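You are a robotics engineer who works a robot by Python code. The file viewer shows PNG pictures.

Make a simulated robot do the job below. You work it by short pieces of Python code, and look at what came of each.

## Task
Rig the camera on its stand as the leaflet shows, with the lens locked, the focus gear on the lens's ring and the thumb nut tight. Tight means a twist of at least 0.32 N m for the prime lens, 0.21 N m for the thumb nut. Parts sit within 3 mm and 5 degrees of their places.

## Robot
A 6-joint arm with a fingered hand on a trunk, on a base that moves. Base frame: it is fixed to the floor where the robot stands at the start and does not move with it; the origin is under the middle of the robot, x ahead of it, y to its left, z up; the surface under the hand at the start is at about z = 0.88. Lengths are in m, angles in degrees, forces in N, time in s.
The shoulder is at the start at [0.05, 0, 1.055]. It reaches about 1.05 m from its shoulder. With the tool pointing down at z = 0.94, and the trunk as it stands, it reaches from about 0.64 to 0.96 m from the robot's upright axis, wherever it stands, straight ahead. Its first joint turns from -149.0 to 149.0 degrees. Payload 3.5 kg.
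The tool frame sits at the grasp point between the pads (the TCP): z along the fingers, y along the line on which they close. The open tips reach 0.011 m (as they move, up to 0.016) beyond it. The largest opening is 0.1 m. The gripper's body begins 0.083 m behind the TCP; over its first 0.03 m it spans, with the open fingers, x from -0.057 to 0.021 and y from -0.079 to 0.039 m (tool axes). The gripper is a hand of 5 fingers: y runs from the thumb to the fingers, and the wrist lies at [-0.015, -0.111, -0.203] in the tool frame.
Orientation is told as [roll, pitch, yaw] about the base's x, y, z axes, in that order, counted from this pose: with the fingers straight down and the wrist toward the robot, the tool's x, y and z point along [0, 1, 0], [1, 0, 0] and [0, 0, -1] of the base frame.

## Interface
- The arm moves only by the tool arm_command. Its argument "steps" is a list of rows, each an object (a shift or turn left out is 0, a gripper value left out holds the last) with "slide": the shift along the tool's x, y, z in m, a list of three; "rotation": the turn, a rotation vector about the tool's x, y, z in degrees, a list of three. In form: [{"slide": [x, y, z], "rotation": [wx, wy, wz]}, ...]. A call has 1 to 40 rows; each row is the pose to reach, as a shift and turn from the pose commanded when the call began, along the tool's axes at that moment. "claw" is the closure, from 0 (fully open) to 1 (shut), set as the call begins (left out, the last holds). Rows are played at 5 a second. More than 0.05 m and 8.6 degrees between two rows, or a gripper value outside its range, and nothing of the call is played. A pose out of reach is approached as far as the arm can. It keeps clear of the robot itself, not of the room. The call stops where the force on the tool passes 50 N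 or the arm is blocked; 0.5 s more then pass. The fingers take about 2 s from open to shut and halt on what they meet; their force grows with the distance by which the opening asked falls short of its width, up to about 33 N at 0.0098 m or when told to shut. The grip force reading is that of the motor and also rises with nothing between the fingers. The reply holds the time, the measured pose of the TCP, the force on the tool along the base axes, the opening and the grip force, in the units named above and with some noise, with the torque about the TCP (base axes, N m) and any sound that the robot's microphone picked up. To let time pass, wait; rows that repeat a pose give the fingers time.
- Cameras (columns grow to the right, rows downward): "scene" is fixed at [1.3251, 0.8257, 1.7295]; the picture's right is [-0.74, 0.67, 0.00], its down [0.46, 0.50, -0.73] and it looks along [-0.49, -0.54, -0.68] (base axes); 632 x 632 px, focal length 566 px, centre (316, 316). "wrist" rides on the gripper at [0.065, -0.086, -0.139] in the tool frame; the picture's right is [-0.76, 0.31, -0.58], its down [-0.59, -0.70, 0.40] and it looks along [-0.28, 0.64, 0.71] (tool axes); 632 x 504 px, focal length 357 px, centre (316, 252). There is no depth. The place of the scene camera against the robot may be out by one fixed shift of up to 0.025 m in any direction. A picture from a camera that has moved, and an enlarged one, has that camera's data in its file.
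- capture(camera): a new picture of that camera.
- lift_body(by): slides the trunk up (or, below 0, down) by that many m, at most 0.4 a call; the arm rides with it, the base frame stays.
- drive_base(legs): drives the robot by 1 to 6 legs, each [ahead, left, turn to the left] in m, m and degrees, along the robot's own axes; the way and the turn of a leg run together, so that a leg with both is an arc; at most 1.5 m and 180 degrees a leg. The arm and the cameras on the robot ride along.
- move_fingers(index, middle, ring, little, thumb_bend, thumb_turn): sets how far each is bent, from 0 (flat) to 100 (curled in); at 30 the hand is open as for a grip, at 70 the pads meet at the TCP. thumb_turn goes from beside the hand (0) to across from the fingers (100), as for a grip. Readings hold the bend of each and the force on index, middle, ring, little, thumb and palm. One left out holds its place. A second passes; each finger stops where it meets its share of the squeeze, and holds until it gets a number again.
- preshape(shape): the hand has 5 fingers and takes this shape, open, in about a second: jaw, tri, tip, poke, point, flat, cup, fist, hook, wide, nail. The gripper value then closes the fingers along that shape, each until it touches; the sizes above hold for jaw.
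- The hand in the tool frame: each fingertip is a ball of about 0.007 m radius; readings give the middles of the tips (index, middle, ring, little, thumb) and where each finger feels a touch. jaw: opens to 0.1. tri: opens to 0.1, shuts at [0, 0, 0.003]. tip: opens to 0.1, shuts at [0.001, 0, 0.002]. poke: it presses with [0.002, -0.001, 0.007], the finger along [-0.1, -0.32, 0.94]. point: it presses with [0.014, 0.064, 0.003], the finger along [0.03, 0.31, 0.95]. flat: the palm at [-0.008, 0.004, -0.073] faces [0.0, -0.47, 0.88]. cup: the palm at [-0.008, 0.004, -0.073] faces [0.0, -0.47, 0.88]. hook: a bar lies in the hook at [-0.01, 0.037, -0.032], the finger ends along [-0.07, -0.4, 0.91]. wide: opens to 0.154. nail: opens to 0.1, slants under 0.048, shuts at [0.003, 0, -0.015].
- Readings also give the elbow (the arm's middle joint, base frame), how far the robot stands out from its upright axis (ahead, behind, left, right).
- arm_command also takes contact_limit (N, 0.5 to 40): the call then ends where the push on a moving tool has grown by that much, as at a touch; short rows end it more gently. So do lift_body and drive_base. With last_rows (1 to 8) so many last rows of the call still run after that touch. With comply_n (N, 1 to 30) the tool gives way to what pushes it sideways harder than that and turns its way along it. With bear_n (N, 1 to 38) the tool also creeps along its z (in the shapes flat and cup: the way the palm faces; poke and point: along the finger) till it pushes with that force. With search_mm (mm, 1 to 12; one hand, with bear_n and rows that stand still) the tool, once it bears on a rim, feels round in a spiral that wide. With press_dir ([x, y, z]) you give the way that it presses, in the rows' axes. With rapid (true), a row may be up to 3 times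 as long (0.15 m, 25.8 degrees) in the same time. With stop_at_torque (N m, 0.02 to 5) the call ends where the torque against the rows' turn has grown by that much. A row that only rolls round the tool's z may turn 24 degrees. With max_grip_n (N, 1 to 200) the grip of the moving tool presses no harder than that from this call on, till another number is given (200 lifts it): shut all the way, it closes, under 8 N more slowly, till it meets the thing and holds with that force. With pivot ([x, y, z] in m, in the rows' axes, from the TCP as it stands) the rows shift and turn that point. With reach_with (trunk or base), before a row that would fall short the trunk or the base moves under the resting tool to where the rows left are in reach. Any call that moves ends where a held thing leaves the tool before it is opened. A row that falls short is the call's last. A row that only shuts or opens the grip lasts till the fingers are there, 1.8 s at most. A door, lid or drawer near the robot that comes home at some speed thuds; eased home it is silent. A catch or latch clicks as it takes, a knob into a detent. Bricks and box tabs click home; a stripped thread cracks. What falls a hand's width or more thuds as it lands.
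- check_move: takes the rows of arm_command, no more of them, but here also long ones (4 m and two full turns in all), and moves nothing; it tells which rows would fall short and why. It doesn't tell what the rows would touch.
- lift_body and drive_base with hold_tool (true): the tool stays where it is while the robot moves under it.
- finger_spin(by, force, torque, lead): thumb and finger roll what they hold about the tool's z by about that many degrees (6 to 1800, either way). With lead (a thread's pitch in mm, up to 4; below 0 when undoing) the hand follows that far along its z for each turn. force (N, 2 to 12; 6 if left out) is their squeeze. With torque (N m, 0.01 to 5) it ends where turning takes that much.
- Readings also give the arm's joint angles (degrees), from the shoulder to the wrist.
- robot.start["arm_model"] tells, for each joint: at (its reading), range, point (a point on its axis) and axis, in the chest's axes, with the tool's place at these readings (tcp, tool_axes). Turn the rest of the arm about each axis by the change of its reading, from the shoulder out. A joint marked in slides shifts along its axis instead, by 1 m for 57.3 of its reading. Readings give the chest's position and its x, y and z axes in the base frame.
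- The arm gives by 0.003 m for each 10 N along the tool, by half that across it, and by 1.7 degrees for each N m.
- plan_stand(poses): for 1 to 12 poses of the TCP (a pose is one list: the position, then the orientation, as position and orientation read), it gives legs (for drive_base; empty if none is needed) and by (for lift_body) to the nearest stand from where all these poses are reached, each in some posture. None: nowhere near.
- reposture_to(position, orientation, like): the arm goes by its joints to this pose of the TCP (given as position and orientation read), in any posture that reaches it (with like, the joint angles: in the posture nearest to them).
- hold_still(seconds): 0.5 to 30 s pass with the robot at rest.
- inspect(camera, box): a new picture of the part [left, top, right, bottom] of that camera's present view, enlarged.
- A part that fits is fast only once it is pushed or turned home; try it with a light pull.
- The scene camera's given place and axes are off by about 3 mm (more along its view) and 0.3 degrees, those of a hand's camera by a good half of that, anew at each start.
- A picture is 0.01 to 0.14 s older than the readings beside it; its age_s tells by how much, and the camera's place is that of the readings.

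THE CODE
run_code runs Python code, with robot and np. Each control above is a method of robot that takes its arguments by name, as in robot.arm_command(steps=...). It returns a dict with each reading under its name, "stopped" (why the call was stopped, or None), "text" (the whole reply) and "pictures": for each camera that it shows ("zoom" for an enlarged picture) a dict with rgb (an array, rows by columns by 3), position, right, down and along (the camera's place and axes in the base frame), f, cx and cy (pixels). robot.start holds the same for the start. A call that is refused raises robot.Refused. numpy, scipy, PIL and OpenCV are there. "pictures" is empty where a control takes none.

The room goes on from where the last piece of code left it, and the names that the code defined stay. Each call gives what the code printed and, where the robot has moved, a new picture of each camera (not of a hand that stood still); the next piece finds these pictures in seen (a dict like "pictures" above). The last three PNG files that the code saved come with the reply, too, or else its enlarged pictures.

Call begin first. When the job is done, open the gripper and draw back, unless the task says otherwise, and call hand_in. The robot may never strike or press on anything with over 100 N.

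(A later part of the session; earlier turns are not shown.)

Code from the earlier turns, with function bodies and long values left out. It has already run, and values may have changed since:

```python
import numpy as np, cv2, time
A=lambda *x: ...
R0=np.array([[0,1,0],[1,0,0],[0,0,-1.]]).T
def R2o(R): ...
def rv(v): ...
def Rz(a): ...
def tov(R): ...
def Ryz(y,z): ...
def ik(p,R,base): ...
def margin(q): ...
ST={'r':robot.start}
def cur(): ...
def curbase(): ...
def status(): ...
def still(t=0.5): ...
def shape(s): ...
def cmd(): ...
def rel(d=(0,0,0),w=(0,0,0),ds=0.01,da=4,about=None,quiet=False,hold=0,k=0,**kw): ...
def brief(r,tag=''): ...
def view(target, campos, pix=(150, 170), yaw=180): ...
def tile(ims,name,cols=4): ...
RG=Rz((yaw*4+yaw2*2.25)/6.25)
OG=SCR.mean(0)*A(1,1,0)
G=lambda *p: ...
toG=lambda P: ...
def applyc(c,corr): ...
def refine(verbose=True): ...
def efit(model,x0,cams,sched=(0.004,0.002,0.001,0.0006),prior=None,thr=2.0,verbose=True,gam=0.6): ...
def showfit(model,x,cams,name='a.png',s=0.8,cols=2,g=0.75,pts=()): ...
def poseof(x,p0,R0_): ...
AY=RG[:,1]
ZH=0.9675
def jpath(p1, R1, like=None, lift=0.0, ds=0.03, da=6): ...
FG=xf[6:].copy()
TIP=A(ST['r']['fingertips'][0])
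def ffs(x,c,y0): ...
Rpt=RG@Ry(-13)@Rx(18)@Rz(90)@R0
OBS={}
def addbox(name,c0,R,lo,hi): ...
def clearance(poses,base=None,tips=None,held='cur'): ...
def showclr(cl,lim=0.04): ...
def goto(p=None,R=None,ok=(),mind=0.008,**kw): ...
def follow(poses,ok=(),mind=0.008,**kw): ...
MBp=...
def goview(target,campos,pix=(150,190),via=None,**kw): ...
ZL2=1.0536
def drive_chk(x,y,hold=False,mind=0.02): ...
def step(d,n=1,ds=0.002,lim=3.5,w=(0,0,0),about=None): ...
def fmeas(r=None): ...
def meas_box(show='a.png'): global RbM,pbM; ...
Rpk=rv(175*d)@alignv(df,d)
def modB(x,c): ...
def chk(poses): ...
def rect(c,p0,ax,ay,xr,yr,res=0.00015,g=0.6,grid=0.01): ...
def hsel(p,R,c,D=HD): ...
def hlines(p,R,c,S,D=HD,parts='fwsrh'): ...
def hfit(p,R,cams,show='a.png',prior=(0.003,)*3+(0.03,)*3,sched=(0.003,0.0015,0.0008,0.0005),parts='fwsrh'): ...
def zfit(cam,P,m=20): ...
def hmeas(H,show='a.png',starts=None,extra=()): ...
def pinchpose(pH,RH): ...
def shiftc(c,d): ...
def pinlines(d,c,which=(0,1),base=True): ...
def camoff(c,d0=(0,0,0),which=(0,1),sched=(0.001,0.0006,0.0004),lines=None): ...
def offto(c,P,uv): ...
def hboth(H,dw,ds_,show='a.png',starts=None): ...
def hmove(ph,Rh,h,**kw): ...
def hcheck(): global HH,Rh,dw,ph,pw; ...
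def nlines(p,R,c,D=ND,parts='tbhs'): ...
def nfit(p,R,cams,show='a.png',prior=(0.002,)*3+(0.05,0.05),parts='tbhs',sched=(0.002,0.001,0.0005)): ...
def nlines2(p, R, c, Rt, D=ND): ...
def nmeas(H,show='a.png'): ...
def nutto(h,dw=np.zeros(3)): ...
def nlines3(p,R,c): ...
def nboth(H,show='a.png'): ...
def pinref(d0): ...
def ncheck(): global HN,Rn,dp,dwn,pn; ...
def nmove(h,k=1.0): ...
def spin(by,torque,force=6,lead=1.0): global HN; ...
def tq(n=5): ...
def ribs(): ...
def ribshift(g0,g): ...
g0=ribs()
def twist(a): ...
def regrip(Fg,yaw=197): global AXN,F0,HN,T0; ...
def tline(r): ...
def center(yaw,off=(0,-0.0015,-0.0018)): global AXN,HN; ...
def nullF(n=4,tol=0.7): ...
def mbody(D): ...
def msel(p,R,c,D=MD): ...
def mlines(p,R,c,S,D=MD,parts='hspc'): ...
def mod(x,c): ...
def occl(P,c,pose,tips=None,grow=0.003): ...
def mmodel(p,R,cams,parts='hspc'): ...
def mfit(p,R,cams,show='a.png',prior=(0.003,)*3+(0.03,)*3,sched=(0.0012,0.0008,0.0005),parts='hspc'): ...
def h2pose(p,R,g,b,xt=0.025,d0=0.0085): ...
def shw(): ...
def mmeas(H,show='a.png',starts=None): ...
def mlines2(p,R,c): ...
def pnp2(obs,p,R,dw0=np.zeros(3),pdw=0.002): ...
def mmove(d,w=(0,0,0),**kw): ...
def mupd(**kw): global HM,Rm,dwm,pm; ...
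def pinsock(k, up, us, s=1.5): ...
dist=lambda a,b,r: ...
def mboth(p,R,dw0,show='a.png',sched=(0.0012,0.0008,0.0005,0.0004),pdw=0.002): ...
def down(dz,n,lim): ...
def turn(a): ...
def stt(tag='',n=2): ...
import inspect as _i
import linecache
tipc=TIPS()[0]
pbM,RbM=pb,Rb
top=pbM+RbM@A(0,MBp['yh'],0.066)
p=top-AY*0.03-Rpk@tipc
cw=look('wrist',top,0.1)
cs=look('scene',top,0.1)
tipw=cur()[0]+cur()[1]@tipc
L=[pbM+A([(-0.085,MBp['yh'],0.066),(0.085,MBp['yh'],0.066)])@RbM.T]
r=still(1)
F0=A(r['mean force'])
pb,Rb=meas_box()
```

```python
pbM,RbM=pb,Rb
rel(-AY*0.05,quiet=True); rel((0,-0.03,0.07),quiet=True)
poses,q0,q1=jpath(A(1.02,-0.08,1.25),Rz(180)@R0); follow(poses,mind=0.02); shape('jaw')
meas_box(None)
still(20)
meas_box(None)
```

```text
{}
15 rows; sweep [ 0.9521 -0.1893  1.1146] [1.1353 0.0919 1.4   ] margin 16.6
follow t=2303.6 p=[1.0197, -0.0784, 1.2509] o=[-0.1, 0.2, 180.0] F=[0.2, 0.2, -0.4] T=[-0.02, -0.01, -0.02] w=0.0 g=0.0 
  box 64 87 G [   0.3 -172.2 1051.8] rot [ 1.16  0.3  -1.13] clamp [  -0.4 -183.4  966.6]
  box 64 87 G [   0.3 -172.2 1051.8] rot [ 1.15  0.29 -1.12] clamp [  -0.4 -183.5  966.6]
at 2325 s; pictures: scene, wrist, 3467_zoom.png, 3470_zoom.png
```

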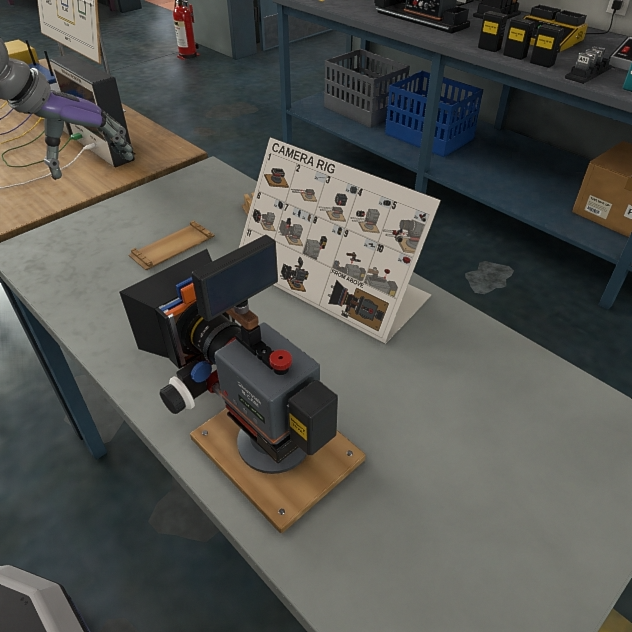

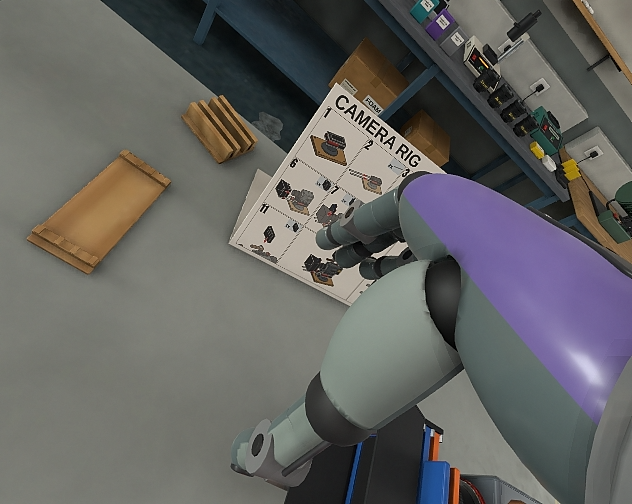

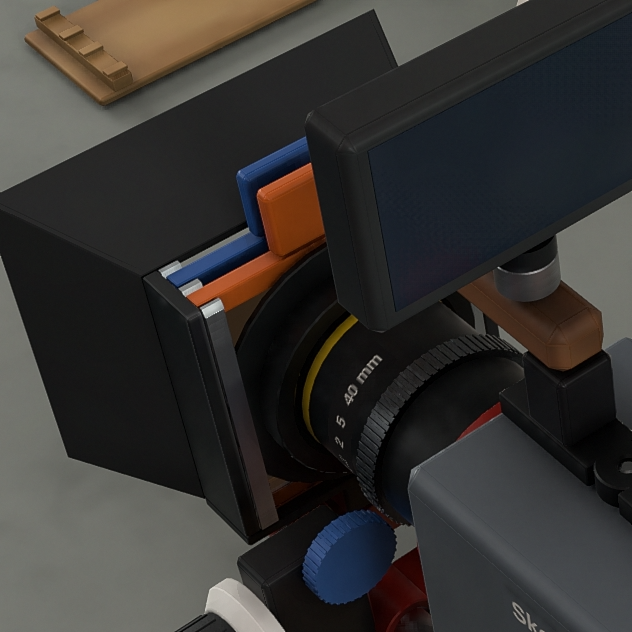

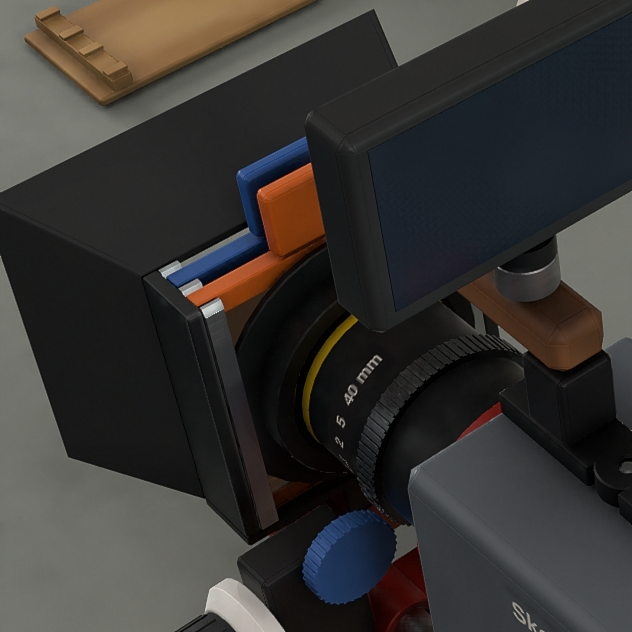

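```python
print('ribs',ribshift(g0,ribs()))
y0=-0.129
cams=[look('scene',G(0.04,y0,1.0),0.17)]
m=lambda x,c: ffs(x,c,y0); x=efit(m,np.zeros(6),cams,sched=(0.003,0.0015,0.0007),prior=[.0005,.003,.0007,.02,.02,.02],thr=1.5); p,R=poseof(x,G(0,y0,ZH-0.001),RG)
print('clamp',toG(p),tov(R@RG.T),'gear face',toG(p+R@FG[:3]),FG)
showfit(m,x,cams,'a.png',s=1.3,g=.6,cols=1)
z=look('scene',G(0.04,-0.115,1.03),0.09); draw(bright(z,0.6),'b.png',s=1.2);
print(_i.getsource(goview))
```

```text
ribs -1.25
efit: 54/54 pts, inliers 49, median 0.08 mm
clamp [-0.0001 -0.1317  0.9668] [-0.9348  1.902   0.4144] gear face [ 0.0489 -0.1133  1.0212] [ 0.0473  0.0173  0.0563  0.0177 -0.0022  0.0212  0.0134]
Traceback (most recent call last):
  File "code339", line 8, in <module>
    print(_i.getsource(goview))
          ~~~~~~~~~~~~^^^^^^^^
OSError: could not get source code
at 2325 s; pictures: a.png, b.png
```

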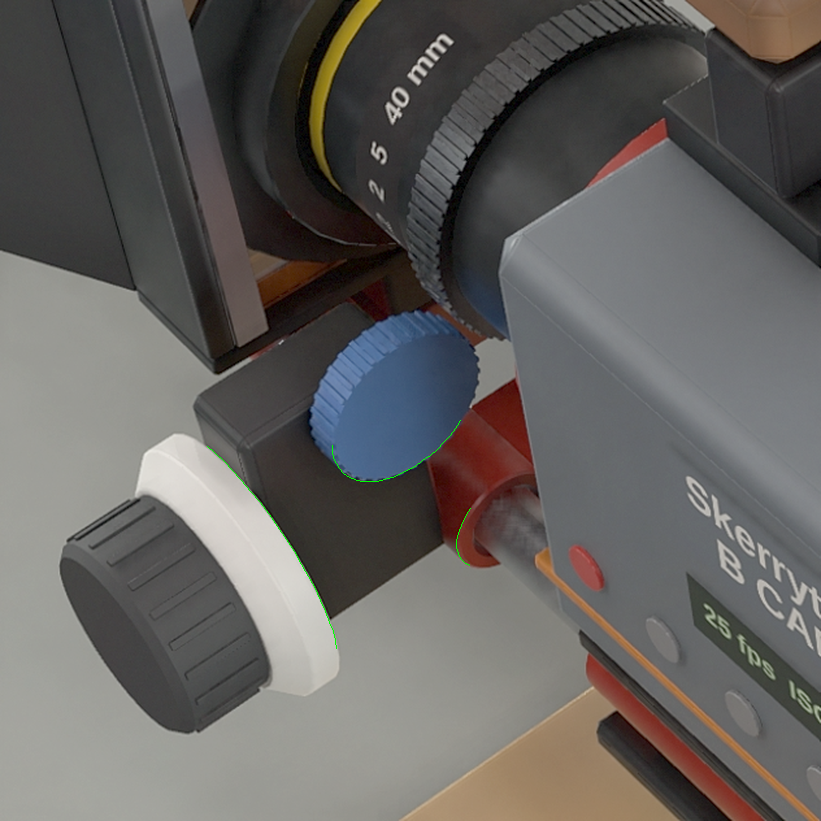

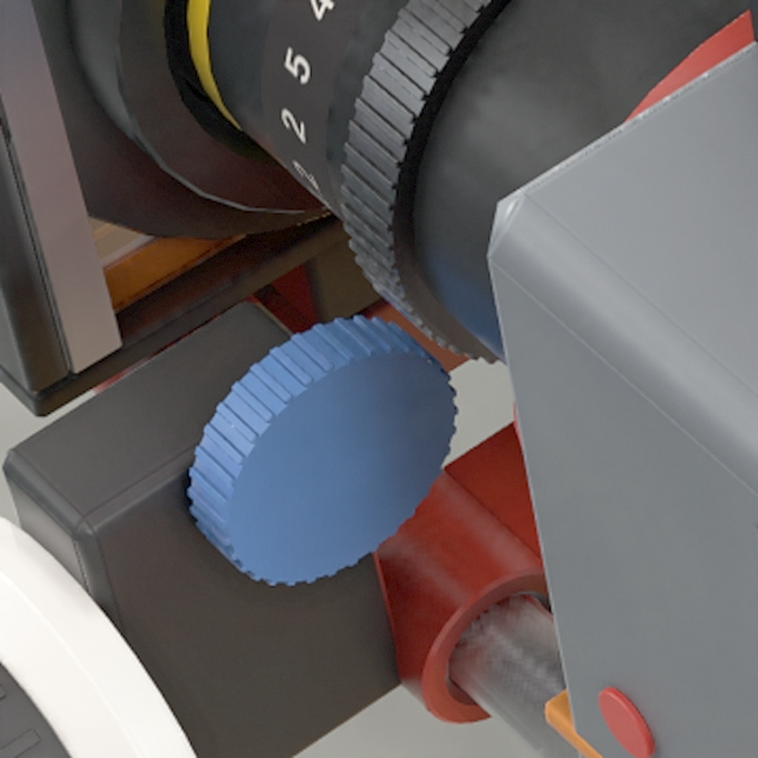

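```python
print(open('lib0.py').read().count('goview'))
import glob
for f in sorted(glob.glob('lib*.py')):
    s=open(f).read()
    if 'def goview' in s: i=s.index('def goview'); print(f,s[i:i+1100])
TG=G(0.035,-0.116,1.03)
for cp in [G(0.22,-0.116,1.22),G(0.16,-0.116,1.28)]:
  for b in [curbase(),A(1.85,0.0,180,1.21),A(1.80,-0.15,180,1.21)]:
    for yaw in (120,140,160,180,200):
        p,R=view(TG,cp,(170,150),yaw); qs=ik(p,R,b)
        if len(qs):
            q=max(qs,key=margin)
            if margin(q)>3: print(toG(cp).round(2),b[:2].round(2),yaw,toG(p).round(3),R2o(R).round(0),round(margin(q)),showclr(clearance([(p,R)],b),0.06))
```

```text
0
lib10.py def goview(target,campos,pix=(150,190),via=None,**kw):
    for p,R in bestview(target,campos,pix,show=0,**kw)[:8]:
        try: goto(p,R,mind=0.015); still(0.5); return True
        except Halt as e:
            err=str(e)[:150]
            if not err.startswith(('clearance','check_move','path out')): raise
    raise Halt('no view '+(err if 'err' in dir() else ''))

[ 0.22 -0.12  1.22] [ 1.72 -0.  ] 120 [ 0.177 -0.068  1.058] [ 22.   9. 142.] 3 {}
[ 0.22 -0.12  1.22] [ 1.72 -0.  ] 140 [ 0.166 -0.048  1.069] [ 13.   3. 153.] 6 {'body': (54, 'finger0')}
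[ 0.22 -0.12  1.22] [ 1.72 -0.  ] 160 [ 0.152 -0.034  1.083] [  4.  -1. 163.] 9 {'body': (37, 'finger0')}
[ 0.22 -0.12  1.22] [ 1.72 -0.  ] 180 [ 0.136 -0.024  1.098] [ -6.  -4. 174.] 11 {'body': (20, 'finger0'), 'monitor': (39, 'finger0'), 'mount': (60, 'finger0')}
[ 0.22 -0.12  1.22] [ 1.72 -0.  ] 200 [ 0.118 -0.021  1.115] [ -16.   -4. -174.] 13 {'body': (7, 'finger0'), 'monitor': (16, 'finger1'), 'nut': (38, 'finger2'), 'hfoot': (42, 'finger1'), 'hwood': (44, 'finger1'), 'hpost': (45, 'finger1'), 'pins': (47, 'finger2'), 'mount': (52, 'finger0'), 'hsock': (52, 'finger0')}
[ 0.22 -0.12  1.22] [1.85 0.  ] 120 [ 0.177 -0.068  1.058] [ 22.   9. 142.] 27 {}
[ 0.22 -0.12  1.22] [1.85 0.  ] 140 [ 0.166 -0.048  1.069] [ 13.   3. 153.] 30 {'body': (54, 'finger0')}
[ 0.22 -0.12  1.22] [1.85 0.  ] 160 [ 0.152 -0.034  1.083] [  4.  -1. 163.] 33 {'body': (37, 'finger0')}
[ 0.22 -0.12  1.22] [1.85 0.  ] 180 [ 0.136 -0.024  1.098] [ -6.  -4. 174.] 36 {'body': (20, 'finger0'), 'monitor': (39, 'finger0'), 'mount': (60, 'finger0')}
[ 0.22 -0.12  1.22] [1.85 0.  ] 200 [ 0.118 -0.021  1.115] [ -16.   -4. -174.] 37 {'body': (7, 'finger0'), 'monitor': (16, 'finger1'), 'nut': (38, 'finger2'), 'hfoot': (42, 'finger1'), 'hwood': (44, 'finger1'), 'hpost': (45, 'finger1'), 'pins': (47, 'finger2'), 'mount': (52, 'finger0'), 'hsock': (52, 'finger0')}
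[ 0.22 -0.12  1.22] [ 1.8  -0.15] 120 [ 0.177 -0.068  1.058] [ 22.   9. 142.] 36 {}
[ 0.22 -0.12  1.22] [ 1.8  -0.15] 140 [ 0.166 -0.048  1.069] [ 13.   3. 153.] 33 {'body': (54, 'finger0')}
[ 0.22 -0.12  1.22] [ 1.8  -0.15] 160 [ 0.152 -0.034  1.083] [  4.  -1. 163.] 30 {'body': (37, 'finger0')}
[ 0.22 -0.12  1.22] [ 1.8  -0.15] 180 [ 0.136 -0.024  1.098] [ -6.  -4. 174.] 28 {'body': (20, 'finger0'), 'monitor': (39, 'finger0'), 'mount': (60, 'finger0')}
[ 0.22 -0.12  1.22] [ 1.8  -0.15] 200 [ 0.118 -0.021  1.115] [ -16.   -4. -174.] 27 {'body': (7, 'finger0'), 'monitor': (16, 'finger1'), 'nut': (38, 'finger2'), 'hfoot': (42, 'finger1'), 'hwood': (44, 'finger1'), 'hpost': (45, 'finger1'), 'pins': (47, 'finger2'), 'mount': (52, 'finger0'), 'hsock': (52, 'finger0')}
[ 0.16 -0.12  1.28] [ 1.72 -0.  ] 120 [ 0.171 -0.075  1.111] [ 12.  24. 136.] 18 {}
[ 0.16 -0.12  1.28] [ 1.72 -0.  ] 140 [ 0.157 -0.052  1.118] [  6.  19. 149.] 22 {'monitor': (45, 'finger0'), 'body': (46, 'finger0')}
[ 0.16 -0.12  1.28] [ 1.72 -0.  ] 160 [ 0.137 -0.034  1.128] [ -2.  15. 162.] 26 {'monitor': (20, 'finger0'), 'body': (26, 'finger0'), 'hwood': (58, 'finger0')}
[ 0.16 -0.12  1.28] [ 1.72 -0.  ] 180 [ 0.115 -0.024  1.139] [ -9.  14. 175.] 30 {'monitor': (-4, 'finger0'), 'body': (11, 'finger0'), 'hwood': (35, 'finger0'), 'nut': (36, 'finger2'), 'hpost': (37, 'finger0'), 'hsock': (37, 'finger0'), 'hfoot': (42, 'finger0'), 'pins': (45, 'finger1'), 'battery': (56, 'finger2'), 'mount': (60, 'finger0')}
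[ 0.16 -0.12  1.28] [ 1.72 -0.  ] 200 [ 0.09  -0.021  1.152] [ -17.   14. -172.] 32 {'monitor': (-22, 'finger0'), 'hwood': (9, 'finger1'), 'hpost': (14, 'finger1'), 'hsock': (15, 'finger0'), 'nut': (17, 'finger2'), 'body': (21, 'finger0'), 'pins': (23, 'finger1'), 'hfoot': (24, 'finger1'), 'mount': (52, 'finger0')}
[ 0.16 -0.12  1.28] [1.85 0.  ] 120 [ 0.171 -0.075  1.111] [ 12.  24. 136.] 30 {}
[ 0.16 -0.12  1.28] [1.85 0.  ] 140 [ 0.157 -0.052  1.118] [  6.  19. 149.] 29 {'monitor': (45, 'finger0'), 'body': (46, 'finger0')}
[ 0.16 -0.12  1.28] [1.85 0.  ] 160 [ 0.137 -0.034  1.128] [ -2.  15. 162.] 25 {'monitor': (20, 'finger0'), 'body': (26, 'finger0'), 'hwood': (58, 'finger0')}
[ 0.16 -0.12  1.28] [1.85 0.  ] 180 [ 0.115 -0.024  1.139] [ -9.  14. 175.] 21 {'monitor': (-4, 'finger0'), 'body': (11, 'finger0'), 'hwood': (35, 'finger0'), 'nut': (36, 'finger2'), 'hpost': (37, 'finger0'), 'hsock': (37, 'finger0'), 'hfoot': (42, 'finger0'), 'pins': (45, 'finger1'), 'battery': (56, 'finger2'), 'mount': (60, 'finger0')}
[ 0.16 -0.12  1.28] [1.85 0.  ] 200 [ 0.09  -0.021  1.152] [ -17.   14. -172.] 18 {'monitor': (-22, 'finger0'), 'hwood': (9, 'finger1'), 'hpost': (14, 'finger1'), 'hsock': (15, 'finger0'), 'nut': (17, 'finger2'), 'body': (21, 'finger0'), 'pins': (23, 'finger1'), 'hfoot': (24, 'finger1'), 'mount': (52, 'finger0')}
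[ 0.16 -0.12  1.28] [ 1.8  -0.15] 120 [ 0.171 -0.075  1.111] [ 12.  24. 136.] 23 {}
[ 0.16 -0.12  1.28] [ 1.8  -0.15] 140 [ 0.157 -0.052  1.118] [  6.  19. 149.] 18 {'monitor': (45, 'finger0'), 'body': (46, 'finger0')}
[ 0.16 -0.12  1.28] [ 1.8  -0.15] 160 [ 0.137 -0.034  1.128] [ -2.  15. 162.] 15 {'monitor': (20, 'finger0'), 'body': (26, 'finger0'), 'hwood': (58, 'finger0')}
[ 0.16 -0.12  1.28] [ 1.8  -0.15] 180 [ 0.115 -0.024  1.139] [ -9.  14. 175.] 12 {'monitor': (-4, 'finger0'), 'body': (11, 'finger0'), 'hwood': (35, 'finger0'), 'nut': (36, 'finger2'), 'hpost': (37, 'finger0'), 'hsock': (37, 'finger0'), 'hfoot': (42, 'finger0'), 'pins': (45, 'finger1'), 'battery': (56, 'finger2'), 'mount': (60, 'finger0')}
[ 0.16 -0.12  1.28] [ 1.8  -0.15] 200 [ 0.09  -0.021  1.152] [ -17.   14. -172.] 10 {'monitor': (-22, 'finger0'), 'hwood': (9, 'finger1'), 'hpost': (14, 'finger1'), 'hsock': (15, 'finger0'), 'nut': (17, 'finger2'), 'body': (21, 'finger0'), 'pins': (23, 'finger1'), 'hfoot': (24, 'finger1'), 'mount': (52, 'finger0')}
at 2325 s; pictures: none, as the robot has not moved
```

```python
drive_chk(1.85,-0.05)
p,R=view(TG,G(0.22,-0.116,1.22),(170,150),125)
goto(A(1.20,0.02,1.24),R,mind=0.04); goto(p+A(0.01,0,0.08),R,mind=0.04); goto(p,R,mind=0.04); still(0.5)
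co=refine(); ca=applyc(look('wrist',G(0.035,-0.118,1.028),0.09),co)
print(toG(ca['position']))
draw(bright(ca,.6),'a.png',[],s=1.5)
draw(bright(ca,.6),'b.png',[circle(G(0.0489,y,1.0212),AY,0.0177) for y in (-0.1117,-0.1197)]+[circle(G(0,y,ZL2),AY,0.0376) for y in(-0.111,-0.120)],s=1.5);
```

```text
drive clr {}
drive t=2326.1 p=[1.1506, -0.1276, 1.2508] o=[-0.1, 0.2, 179.9] F=[-1.0, -0.3, -0.1] T=[0.0, -0.01, 0.02] w=0.0988 g=0.0 
  base [  1.8486  -0.0515 179.2      1.2107]
goto t=2329.0 p=[1.2007, 0.02, 1.2395] o=[20.2, 6.8, 145.1] F=[0.3, 0.4, 0.8] T=[0.02, 0.01, 0.01] w=0.0988 g=0.0 
goto t=2332.5 p=[1.189, 0.3085, 1.1403] o=[20.2, 6.8, 145.1] F=[0.8, 0.0, -1.1] T=[-0.02, 0.0, 0.05] w=0.0988 g=0.1 
goto t=2334.0 p=[1.1802, 0.309, 1.0597] o=[20.4, 7.1, 144.6] F=[0.3, -0.5, -0.5] T=[-0.01, 0.01, 0.03] w=0.0988 g=0.0 
refine n 2 [-1.15  0.56  0.55] [ 0.03  0.11 -0.06] res 0.8
[ 0.2208 -0.1128  1.2231]
at 2334 s; pictures: scene, wrist, a.png, b.png
```

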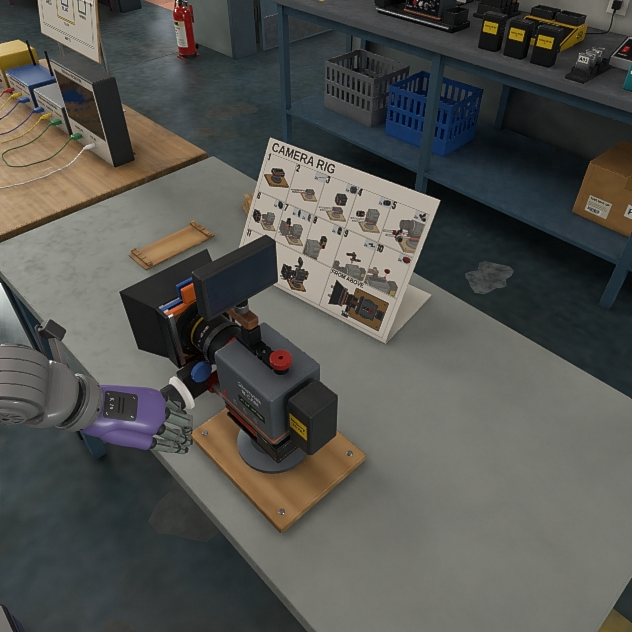

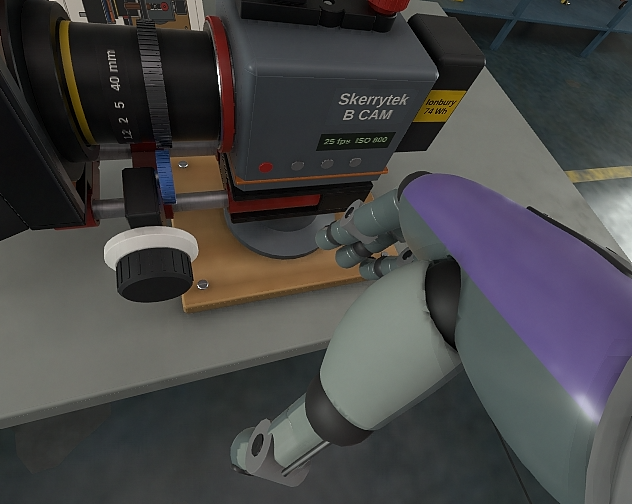

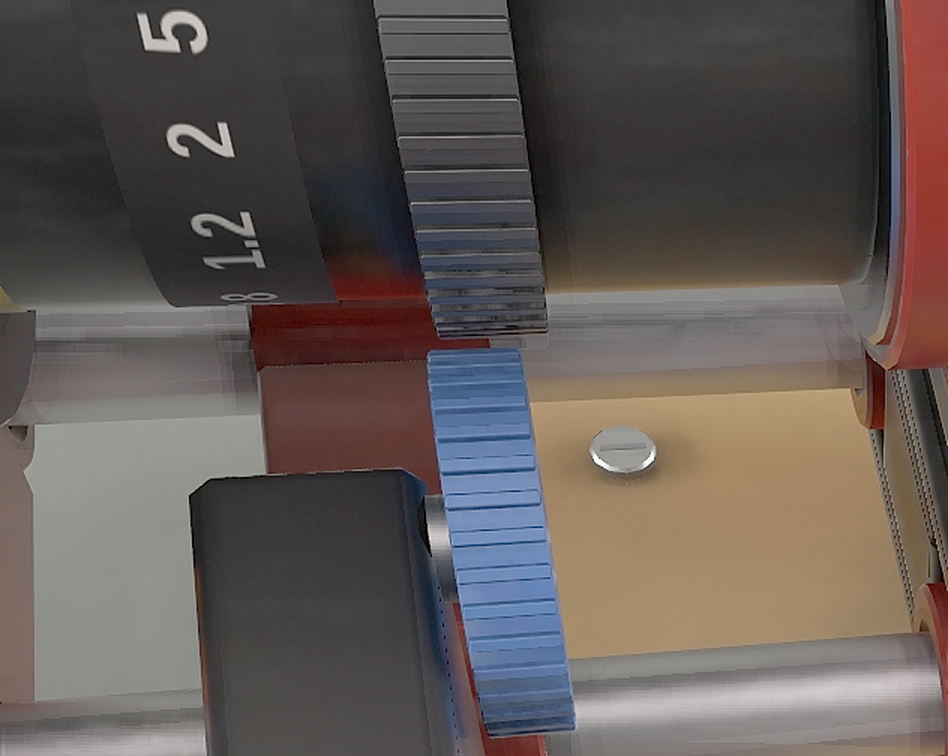

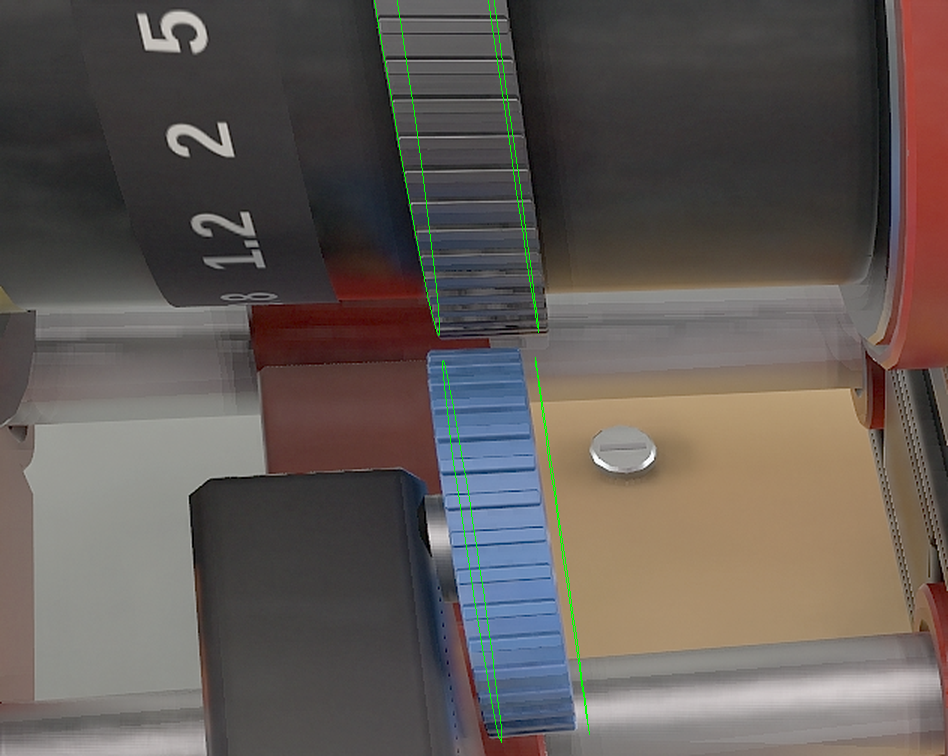

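```python
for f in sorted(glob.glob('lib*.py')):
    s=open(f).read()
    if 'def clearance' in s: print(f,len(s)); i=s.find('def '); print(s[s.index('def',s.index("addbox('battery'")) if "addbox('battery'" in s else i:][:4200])
print(R2o(Rpt),TIP)
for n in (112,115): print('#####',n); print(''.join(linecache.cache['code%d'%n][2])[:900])
```

```text
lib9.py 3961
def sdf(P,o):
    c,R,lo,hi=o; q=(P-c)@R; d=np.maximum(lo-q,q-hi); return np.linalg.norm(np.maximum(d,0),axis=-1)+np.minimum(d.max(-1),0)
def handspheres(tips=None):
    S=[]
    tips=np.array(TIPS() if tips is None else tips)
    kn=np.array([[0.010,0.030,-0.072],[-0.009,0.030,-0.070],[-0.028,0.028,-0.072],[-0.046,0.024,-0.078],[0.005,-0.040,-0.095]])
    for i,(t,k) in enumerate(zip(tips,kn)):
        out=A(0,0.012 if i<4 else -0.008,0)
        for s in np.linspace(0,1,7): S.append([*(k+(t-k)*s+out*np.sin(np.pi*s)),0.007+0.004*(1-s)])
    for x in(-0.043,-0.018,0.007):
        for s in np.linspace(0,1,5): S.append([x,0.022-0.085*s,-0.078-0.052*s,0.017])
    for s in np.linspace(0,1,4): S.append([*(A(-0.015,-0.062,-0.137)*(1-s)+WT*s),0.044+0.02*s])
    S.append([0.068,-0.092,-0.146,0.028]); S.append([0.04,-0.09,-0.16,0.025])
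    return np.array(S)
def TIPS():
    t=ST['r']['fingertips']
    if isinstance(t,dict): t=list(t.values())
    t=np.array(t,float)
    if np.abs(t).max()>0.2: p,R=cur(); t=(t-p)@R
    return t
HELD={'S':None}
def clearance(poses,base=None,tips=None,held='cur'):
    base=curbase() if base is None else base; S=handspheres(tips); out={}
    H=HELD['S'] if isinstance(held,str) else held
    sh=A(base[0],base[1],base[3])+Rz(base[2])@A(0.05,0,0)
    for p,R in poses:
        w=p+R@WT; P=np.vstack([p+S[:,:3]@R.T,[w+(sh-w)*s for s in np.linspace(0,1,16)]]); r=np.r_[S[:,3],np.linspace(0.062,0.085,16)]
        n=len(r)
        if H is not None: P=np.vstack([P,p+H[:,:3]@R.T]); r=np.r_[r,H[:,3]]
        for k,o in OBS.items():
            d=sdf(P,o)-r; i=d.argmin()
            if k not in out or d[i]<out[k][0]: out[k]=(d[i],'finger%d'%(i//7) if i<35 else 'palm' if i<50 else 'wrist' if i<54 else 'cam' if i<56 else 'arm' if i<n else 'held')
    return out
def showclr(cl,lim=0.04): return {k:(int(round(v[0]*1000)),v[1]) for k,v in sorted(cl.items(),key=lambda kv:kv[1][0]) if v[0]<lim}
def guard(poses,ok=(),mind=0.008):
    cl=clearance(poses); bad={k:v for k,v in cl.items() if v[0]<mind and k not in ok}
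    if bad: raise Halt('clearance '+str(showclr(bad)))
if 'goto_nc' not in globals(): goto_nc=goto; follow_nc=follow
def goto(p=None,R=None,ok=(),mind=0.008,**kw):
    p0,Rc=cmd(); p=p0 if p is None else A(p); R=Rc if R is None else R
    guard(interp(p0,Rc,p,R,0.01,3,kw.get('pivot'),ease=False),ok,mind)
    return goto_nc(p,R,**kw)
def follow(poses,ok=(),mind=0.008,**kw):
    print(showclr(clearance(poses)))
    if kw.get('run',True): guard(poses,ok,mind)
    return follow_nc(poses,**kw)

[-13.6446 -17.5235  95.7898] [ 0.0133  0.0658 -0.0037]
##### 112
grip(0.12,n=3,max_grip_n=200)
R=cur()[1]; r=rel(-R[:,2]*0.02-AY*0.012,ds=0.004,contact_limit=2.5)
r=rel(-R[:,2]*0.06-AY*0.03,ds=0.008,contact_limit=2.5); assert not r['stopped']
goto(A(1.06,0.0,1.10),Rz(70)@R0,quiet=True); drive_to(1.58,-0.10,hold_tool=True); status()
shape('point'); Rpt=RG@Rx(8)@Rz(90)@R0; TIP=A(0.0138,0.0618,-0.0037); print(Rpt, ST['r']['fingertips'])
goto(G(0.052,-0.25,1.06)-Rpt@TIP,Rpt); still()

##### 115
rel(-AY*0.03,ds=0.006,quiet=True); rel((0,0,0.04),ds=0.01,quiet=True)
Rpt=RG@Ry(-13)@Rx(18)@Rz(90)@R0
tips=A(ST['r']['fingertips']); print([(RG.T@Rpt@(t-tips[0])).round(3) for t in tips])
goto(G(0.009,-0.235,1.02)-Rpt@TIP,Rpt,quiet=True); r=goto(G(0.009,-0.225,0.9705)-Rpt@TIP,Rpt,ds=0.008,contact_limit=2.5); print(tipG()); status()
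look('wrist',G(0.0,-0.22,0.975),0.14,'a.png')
at 2334 s; pictures: none, as the robot has not moved
```

```python
cb=applyc(look('wrist',G(0.05,-0.15,0.985),0.15),co)
def bl(n):
    c0,R_,lo,hi=OBS[n]; return boxl(c0,R_,lo,hi)
draw(bright(cb,.5),'a.png',[],s=1.4)
for n in('ff','gear','ffc','mount','stage','mb','rods','lens'): print(n,toG(OBS[n][0]),OBS[n][2],OBS[n][3])
```

```text
ff [0. 0. 0.] [ 0.035 -0.155  0.95 ] [ 0.111 -0.102  1.035]
gear [0.     0.     1.0536] 0.039 -0.121
ffc [0. 0. 0.] [-0.043 -0.142  0.955] [ 0.043 -0.115  0.982]
mount [0.     0.     1.0536] 0.043 -0.083
stage [ 0.0006 -0.1712  1.0526] [-0.061 -0.032 -0.098] [0.061 0.012 0.059]
mb [ 0.0006 -0.1712  1.0526] [-0.085 -0.098 -0.066] [ 0.085 -0.032  0.066]
rods [0. 0. 0.] [-0.038 -0.29   0.958] [0.038 0.    0.976]
lens [0.     0.     1.0536] 0.0345 -0.169
at 2334 s; pictures: a.png
```

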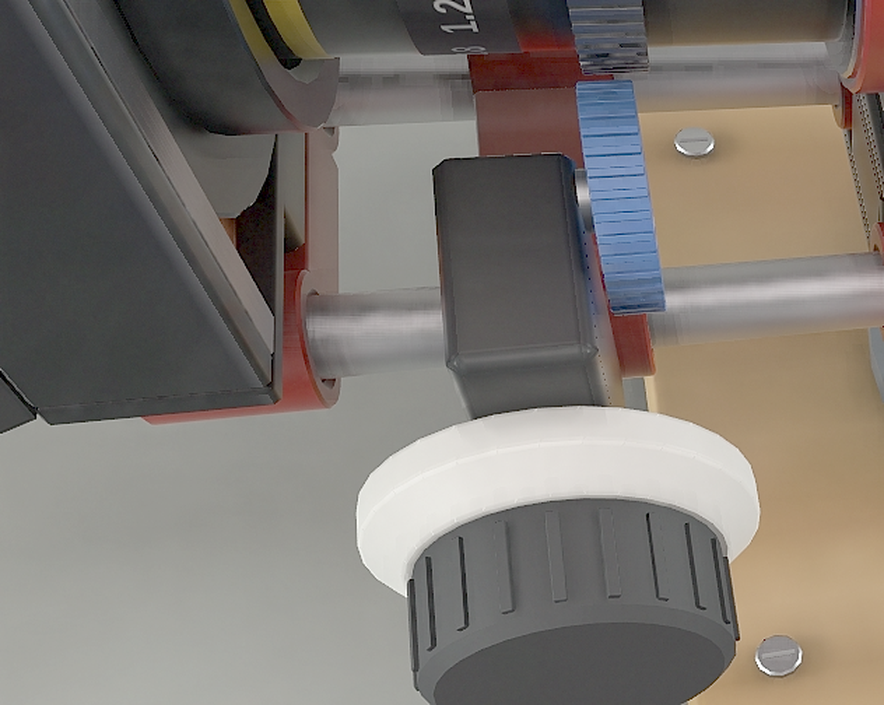

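```python
pF,RFf=G(-0.0001,-0.1315,0.9668),RG@rv(A(-0.9,1.9,0.4))
BF=lambda *q:pF+RFf@A(*q)
KC=BF(0.10,FG[4],FG[5]); print(toG(KC))
ck=applyc(look('wrist',KC,0.085),co); cs=look('scene',KC,0.085)
L=[circle(BF(x,FG[4],FG[5]),RFf[:,0],r) for x,r in((0.0795,0.0298),(0.091,0.021),(0.109,0.021))]
tile([draw(bright(c,.6),None,L) for c in(ck,cs)],'a.png',2)
tile([draw(bright(c,.6),None) for c in(ck,cs)],'b.png',2)
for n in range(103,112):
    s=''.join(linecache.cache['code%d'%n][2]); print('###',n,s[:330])
```

```text
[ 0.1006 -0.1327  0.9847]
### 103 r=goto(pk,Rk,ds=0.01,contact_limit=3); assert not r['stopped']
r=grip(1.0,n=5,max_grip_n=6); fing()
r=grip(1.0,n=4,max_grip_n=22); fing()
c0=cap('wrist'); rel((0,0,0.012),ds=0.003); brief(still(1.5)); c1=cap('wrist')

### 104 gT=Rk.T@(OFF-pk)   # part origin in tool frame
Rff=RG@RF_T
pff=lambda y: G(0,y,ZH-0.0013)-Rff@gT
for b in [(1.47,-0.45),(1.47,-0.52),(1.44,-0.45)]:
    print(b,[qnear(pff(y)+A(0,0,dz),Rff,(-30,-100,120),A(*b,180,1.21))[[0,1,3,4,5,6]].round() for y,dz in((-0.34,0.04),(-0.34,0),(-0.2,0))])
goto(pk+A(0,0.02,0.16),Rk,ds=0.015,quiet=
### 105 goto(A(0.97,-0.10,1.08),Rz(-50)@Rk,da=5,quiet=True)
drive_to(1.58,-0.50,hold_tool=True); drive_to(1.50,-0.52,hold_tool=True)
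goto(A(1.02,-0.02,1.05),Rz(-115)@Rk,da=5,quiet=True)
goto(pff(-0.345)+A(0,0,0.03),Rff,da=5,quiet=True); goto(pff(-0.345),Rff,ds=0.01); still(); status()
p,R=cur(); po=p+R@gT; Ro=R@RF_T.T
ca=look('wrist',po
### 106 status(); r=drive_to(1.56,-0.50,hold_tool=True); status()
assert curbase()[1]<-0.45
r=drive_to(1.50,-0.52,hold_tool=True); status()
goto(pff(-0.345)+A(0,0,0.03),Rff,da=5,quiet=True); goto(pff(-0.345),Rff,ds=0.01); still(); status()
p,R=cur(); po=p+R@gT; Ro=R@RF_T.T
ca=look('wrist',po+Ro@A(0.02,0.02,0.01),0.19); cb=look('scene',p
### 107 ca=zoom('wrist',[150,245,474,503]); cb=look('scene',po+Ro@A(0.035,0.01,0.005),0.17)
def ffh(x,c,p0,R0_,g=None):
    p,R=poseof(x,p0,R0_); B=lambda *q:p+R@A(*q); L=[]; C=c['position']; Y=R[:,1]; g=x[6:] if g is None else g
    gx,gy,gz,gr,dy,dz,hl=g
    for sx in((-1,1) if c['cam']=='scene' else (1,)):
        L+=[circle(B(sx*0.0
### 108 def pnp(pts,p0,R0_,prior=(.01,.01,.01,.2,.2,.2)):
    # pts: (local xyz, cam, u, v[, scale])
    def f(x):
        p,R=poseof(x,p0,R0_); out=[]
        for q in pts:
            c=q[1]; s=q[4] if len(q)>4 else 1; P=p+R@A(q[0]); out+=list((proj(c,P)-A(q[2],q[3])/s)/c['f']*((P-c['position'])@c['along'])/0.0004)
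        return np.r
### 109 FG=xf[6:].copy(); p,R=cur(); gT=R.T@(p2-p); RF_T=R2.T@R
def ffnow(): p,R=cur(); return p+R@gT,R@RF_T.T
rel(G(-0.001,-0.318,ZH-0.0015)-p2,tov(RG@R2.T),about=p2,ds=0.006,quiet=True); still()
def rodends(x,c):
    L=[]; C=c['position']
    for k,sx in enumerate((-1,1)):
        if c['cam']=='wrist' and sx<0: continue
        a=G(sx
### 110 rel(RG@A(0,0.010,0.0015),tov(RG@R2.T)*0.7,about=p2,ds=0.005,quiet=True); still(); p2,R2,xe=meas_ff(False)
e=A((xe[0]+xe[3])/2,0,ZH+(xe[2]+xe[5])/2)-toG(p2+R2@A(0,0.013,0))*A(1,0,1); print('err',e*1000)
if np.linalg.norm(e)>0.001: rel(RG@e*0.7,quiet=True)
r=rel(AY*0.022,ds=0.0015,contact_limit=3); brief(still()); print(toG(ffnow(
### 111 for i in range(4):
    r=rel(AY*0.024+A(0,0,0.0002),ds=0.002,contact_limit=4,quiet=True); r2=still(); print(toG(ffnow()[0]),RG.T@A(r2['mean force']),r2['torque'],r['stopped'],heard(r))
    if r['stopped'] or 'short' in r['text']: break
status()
at 2334 s; pictures: a.png, b.png
```

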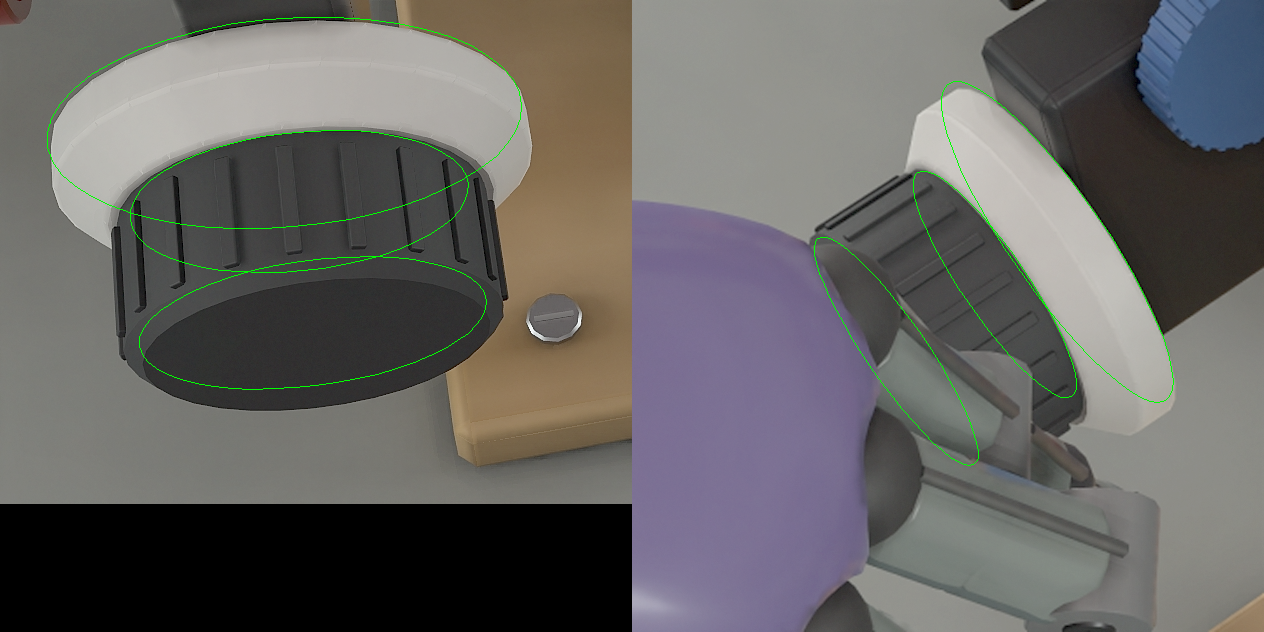

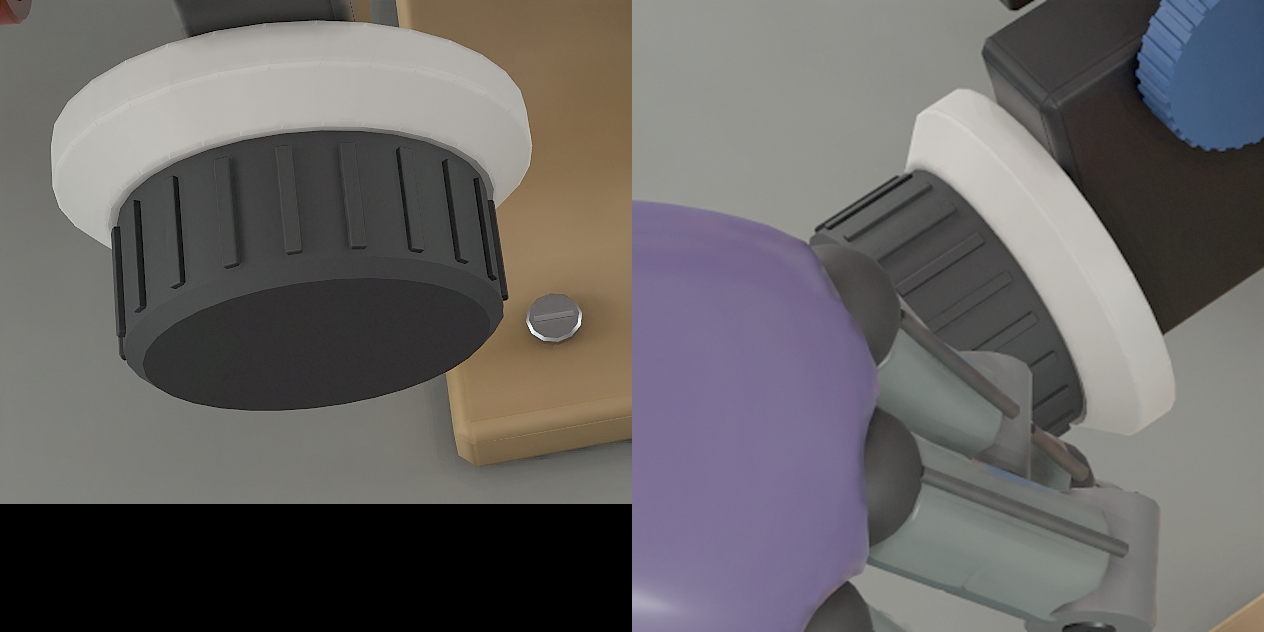

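```python
KC=G(0.1035,-0.1322,0.9846)
def Rside(t): t=np.radians(t); return RG@Ryz([0,1,0],[-np.cos(t),0,-np.sin(t)])
OBS['ff']=(OG,RG,A(0.035,-0.147,0.95),A(0.079,-0.112,1.04))
addbox('disc',OG,RG,(0.079,-0.163,0.955),(0.091,-0.102,1.016)); addbox('knob',OG,RG,(0.091,-0.156,0.961),(0.114,-0.108,1.008))
tt=A([[0.008,0.038,0.002],[-0.009,0.038,0.002],[-0.028,0.04,0],[-0.043,0.04,-0.02],[0,-0.038,0.002]])
for t in(0,12,25):
    R=Rside(t)
    for b in [curbase(),A(1.87,-0.15,180,1.21),A(1.85,-0.25,180,1.21),A(1.87,0.2,180,1.21)]:
        qs=sorted(ik(KC,R,b),key=margin,reverse=True)[:2]
        print(t,b[:2].round(2),R2o(R).round(0),[(q.round(0).tolist(),round(margin(q))) for q in qs],showclr(clearance([(KC,R)],b,tips=tt),0.04))
status()
```

```text
0 [ 1.85 -0.05] [90.  0. 92.] [([20.0, 65.0, 0.0, 5.0, 32.0, 29.0, 62.0], 20), ([20.0, 65.0, 0.0, 5.0, -148.0, -29.0, -118.0], 16)] {'disc': (5, 'finger4'), 'knob': (6, 'finger0'), 'ff': (21, 'finger0'), 'mb': (29, 'finger4'), 'stage': (32, 'finger4')}
0 [ 1.87 -0.15] [90.  0. 92.] [([29.0, 67.0, 0.0, 8.0, 15.0, 23.0, 76.0], 29), ([29.0, 67.0, 0.0, 8.0, -165.0, -23.0, -104.0], -1)] {'disc': (5, 'finger4'), 'knob': (6, 'finger0'), 'ff': (21, 'finger0'), 'mb': (29, 'finger4'), 'stage': (32, 'finger4')}
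0 [ 1.85 -0.25] [90.  0. 92.] [([38.0, 69.0, 0.0, 10.0, -8.0, 21.0, 98.0], 31), ([38.0, 69.0, 0.0, 10.0, 172.0, -21.0, -82.0], -8)] {'disc': (5, 'finger4'), 'knob': (6, 'finger0'), 'ff': (21, 'finger0'), 'mb': (29, 'finger4'), 'stage': (32, 'finger4')}
0 [1.87 0.2 ] [90.  0. 92.] [([-8.0, 65.0, 0.0, 5.0, -115.0, -49.0, -145.0], 19), ([-8.0, 65.0, 0.0, 5.0, 65.0, 49.0, 35.0], 19)] {'disc': (5, 'finger4'), 'knob': (6, 'finger0'), 'ff': (21, 'finger0'), 'mb': (29, 'finger4'), 'stage': (32, 'finger4')}
12 [ 1.85 -0.05] [78.  0. 92.] [([20.0, 69.0, 0.0, 4.0, -125.0, -18.0, -148.0], 17), ([20.0, 69.0, 0.0, 4.0, 55.0, 18.0, 32.0], 17)] {'disc': (4, 'finger0'), 'knob': (6, 'finger1'), 'ff': (19, 'finger0'), 'mb': (29, 'finger4'), 'stage': (32, 'finger4')}
12 [ 1.87 -0.15] [78.  0. 92.] [([29.0, 71.0, 0.0, 8.0, 36.0, 11.0, 48.0], 30), ([29.0, 71.0, 0.0, 8.0, -144.0, -11.0, -132.0], 20)] {'disc': (4, 'finger0'), 'knob': (6, 'finger1'), 'ff': (19, 'finger0'), 'mb': (29, 'finger4'), 'stage': (32, 'finger4')}
12 [ 1.85 -0.25] [78.  0. 92.] [([38.0, 72.0, 0.0, 10.0, -16.0, 8.0, 98.0], 34), ([38.0, 72.0, 0.0, 10.0, 164.0, -8.0, -82.0], 0)] {'disc': (4, 'finger0'), 'knob': (6, 'finger1'), 'ff': (19, 'finger0'), 'mb': (29, 'finger4'), 'stage': (32, 'finger4')}
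12 [1.87 0.2 ] [78.  0. 92.] [([-8.0, 69.0, 0.0, 4.0, 81.0, 43.0, 13.0], 15), ([-8.0, 69.0, 0.0, 4.0, -99.0, -43.0, -167.0], 5)] {'disc': (4, 'finger0'), 'knob': (6, 'finger1'), 'ff': (19, 'finger0'), 'mb': (29, 'finger4'), 'stage': (32, 'finger4')}
25 [ 1.85 -0.05] [65.  0. 92.] [([20.0, 74.0, 0.0, 4.0, -75.0, -17.0, 155.0], 16), ([20.0, 74.0, 0.0, 4.0, 105.0, 17.0, -25.0], 16)] {'disc': (3, 'finger0'), 'knob': (6, 'finger1'), 'ff': (18, 'finger0'), 'mb': (29, 'finger4'), 'stage': (32, 'finger4')}
25 [ 1.87 -0.15] [65.  0. 92.] [([29.0, 75.0, 0.0, 7.0, -59.0, -10.0, 136.0], 29), ([29.0, 75.0, 0.0, 7.0, 121.0, 10.0, -44.0], 29)] {'disc': (3, 'finger0'), 'knob': (6, 'finger1'), 'ff': (18, 'finger0'), 'mb': (29, 'finger4'), 'stage': (32, 'finger4')}
25 [ 1.85 -0.25] [65.  0. 92.] [([38.0, 76.0, 0.0, 9.0, -5.0, -6.0, 79.0], 38), ([38.0, 76.0, 0.0, 9.0, 175.0, 6.0, -101.0], -11)] {'disc': (3, 'finger0'), 'knob': (6, 'finger1'), 'ff': (18, 'finger0'), 'mb': (29, 'finger4'), 'stage': (32, 'finger4')}
25 [1.87 0.2 ] [65.  0. 92.] [([-7.0, 74.0, 0.0, 4.0, 102.0, 43.0, -12.0], 15), ([-7.0, 74.0, 0.0, 4.0, -78.0, -43.0, 168.0], 4)] {'disc': (3, 'finger0'), 'knob': (6, 'finger1'), 'ff': (18, 'finger0'), 'mb': (29, 'finger4'), 'stage': (32, 'finger4')}
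q [36.1, 94.3, 0.0, 8.3, 18.7, -64.1, 2.8] base [  1.8484  -0.0514 179.2      1.2096] ff [0.0, 0.0, 0.0, 0.1, 0.0, 0.1] bend [30.0, 30.0, 29.0, 30.0, 28.0, 98.0] jaw
at 2334 s; pictures: none, as the robot has not moved
```

```python
p,R=cmd()
goto(p+A(0.02,-0.02,0.08),R,mind=0.03,quiet=True); goto(A(1.21,0.10,1.16),R,mind=0.04,quiet=True)
drive_chk(1.87,-0.10)
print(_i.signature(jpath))
Rs=Rside(0)
pm=A(1.20,0.08,1.12)
print([(q.round(0).tolist(),round(margin(q))) for q in ik(pm,Rs,curbase())])
poses,q0,q1=jpath(pm,Rs); print(q0.round(0),q1.round(0),showclr(clearance(poses),0.1))
print([ (q.round(0).tolist()) for t in np.linspace(0,1,4) for q in [max(ik(pm+(KC-pm)*t,Rs,curbase()),key=margin)]])
```

```text
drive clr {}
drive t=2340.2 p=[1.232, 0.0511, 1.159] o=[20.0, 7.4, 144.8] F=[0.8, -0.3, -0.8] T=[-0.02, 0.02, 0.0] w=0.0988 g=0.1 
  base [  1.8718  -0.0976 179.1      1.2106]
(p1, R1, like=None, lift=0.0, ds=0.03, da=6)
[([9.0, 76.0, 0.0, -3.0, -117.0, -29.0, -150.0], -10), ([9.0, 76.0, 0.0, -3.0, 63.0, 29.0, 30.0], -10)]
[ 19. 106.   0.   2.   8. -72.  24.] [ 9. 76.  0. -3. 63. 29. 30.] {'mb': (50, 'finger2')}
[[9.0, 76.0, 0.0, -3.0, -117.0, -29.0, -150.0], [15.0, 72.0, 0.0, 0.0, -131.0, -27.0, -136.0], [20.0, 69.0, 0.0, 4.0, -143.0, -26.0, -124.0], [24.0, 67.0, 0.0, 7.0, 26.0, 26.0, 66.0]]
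at 2340 s; pictures: scene, wrist
```

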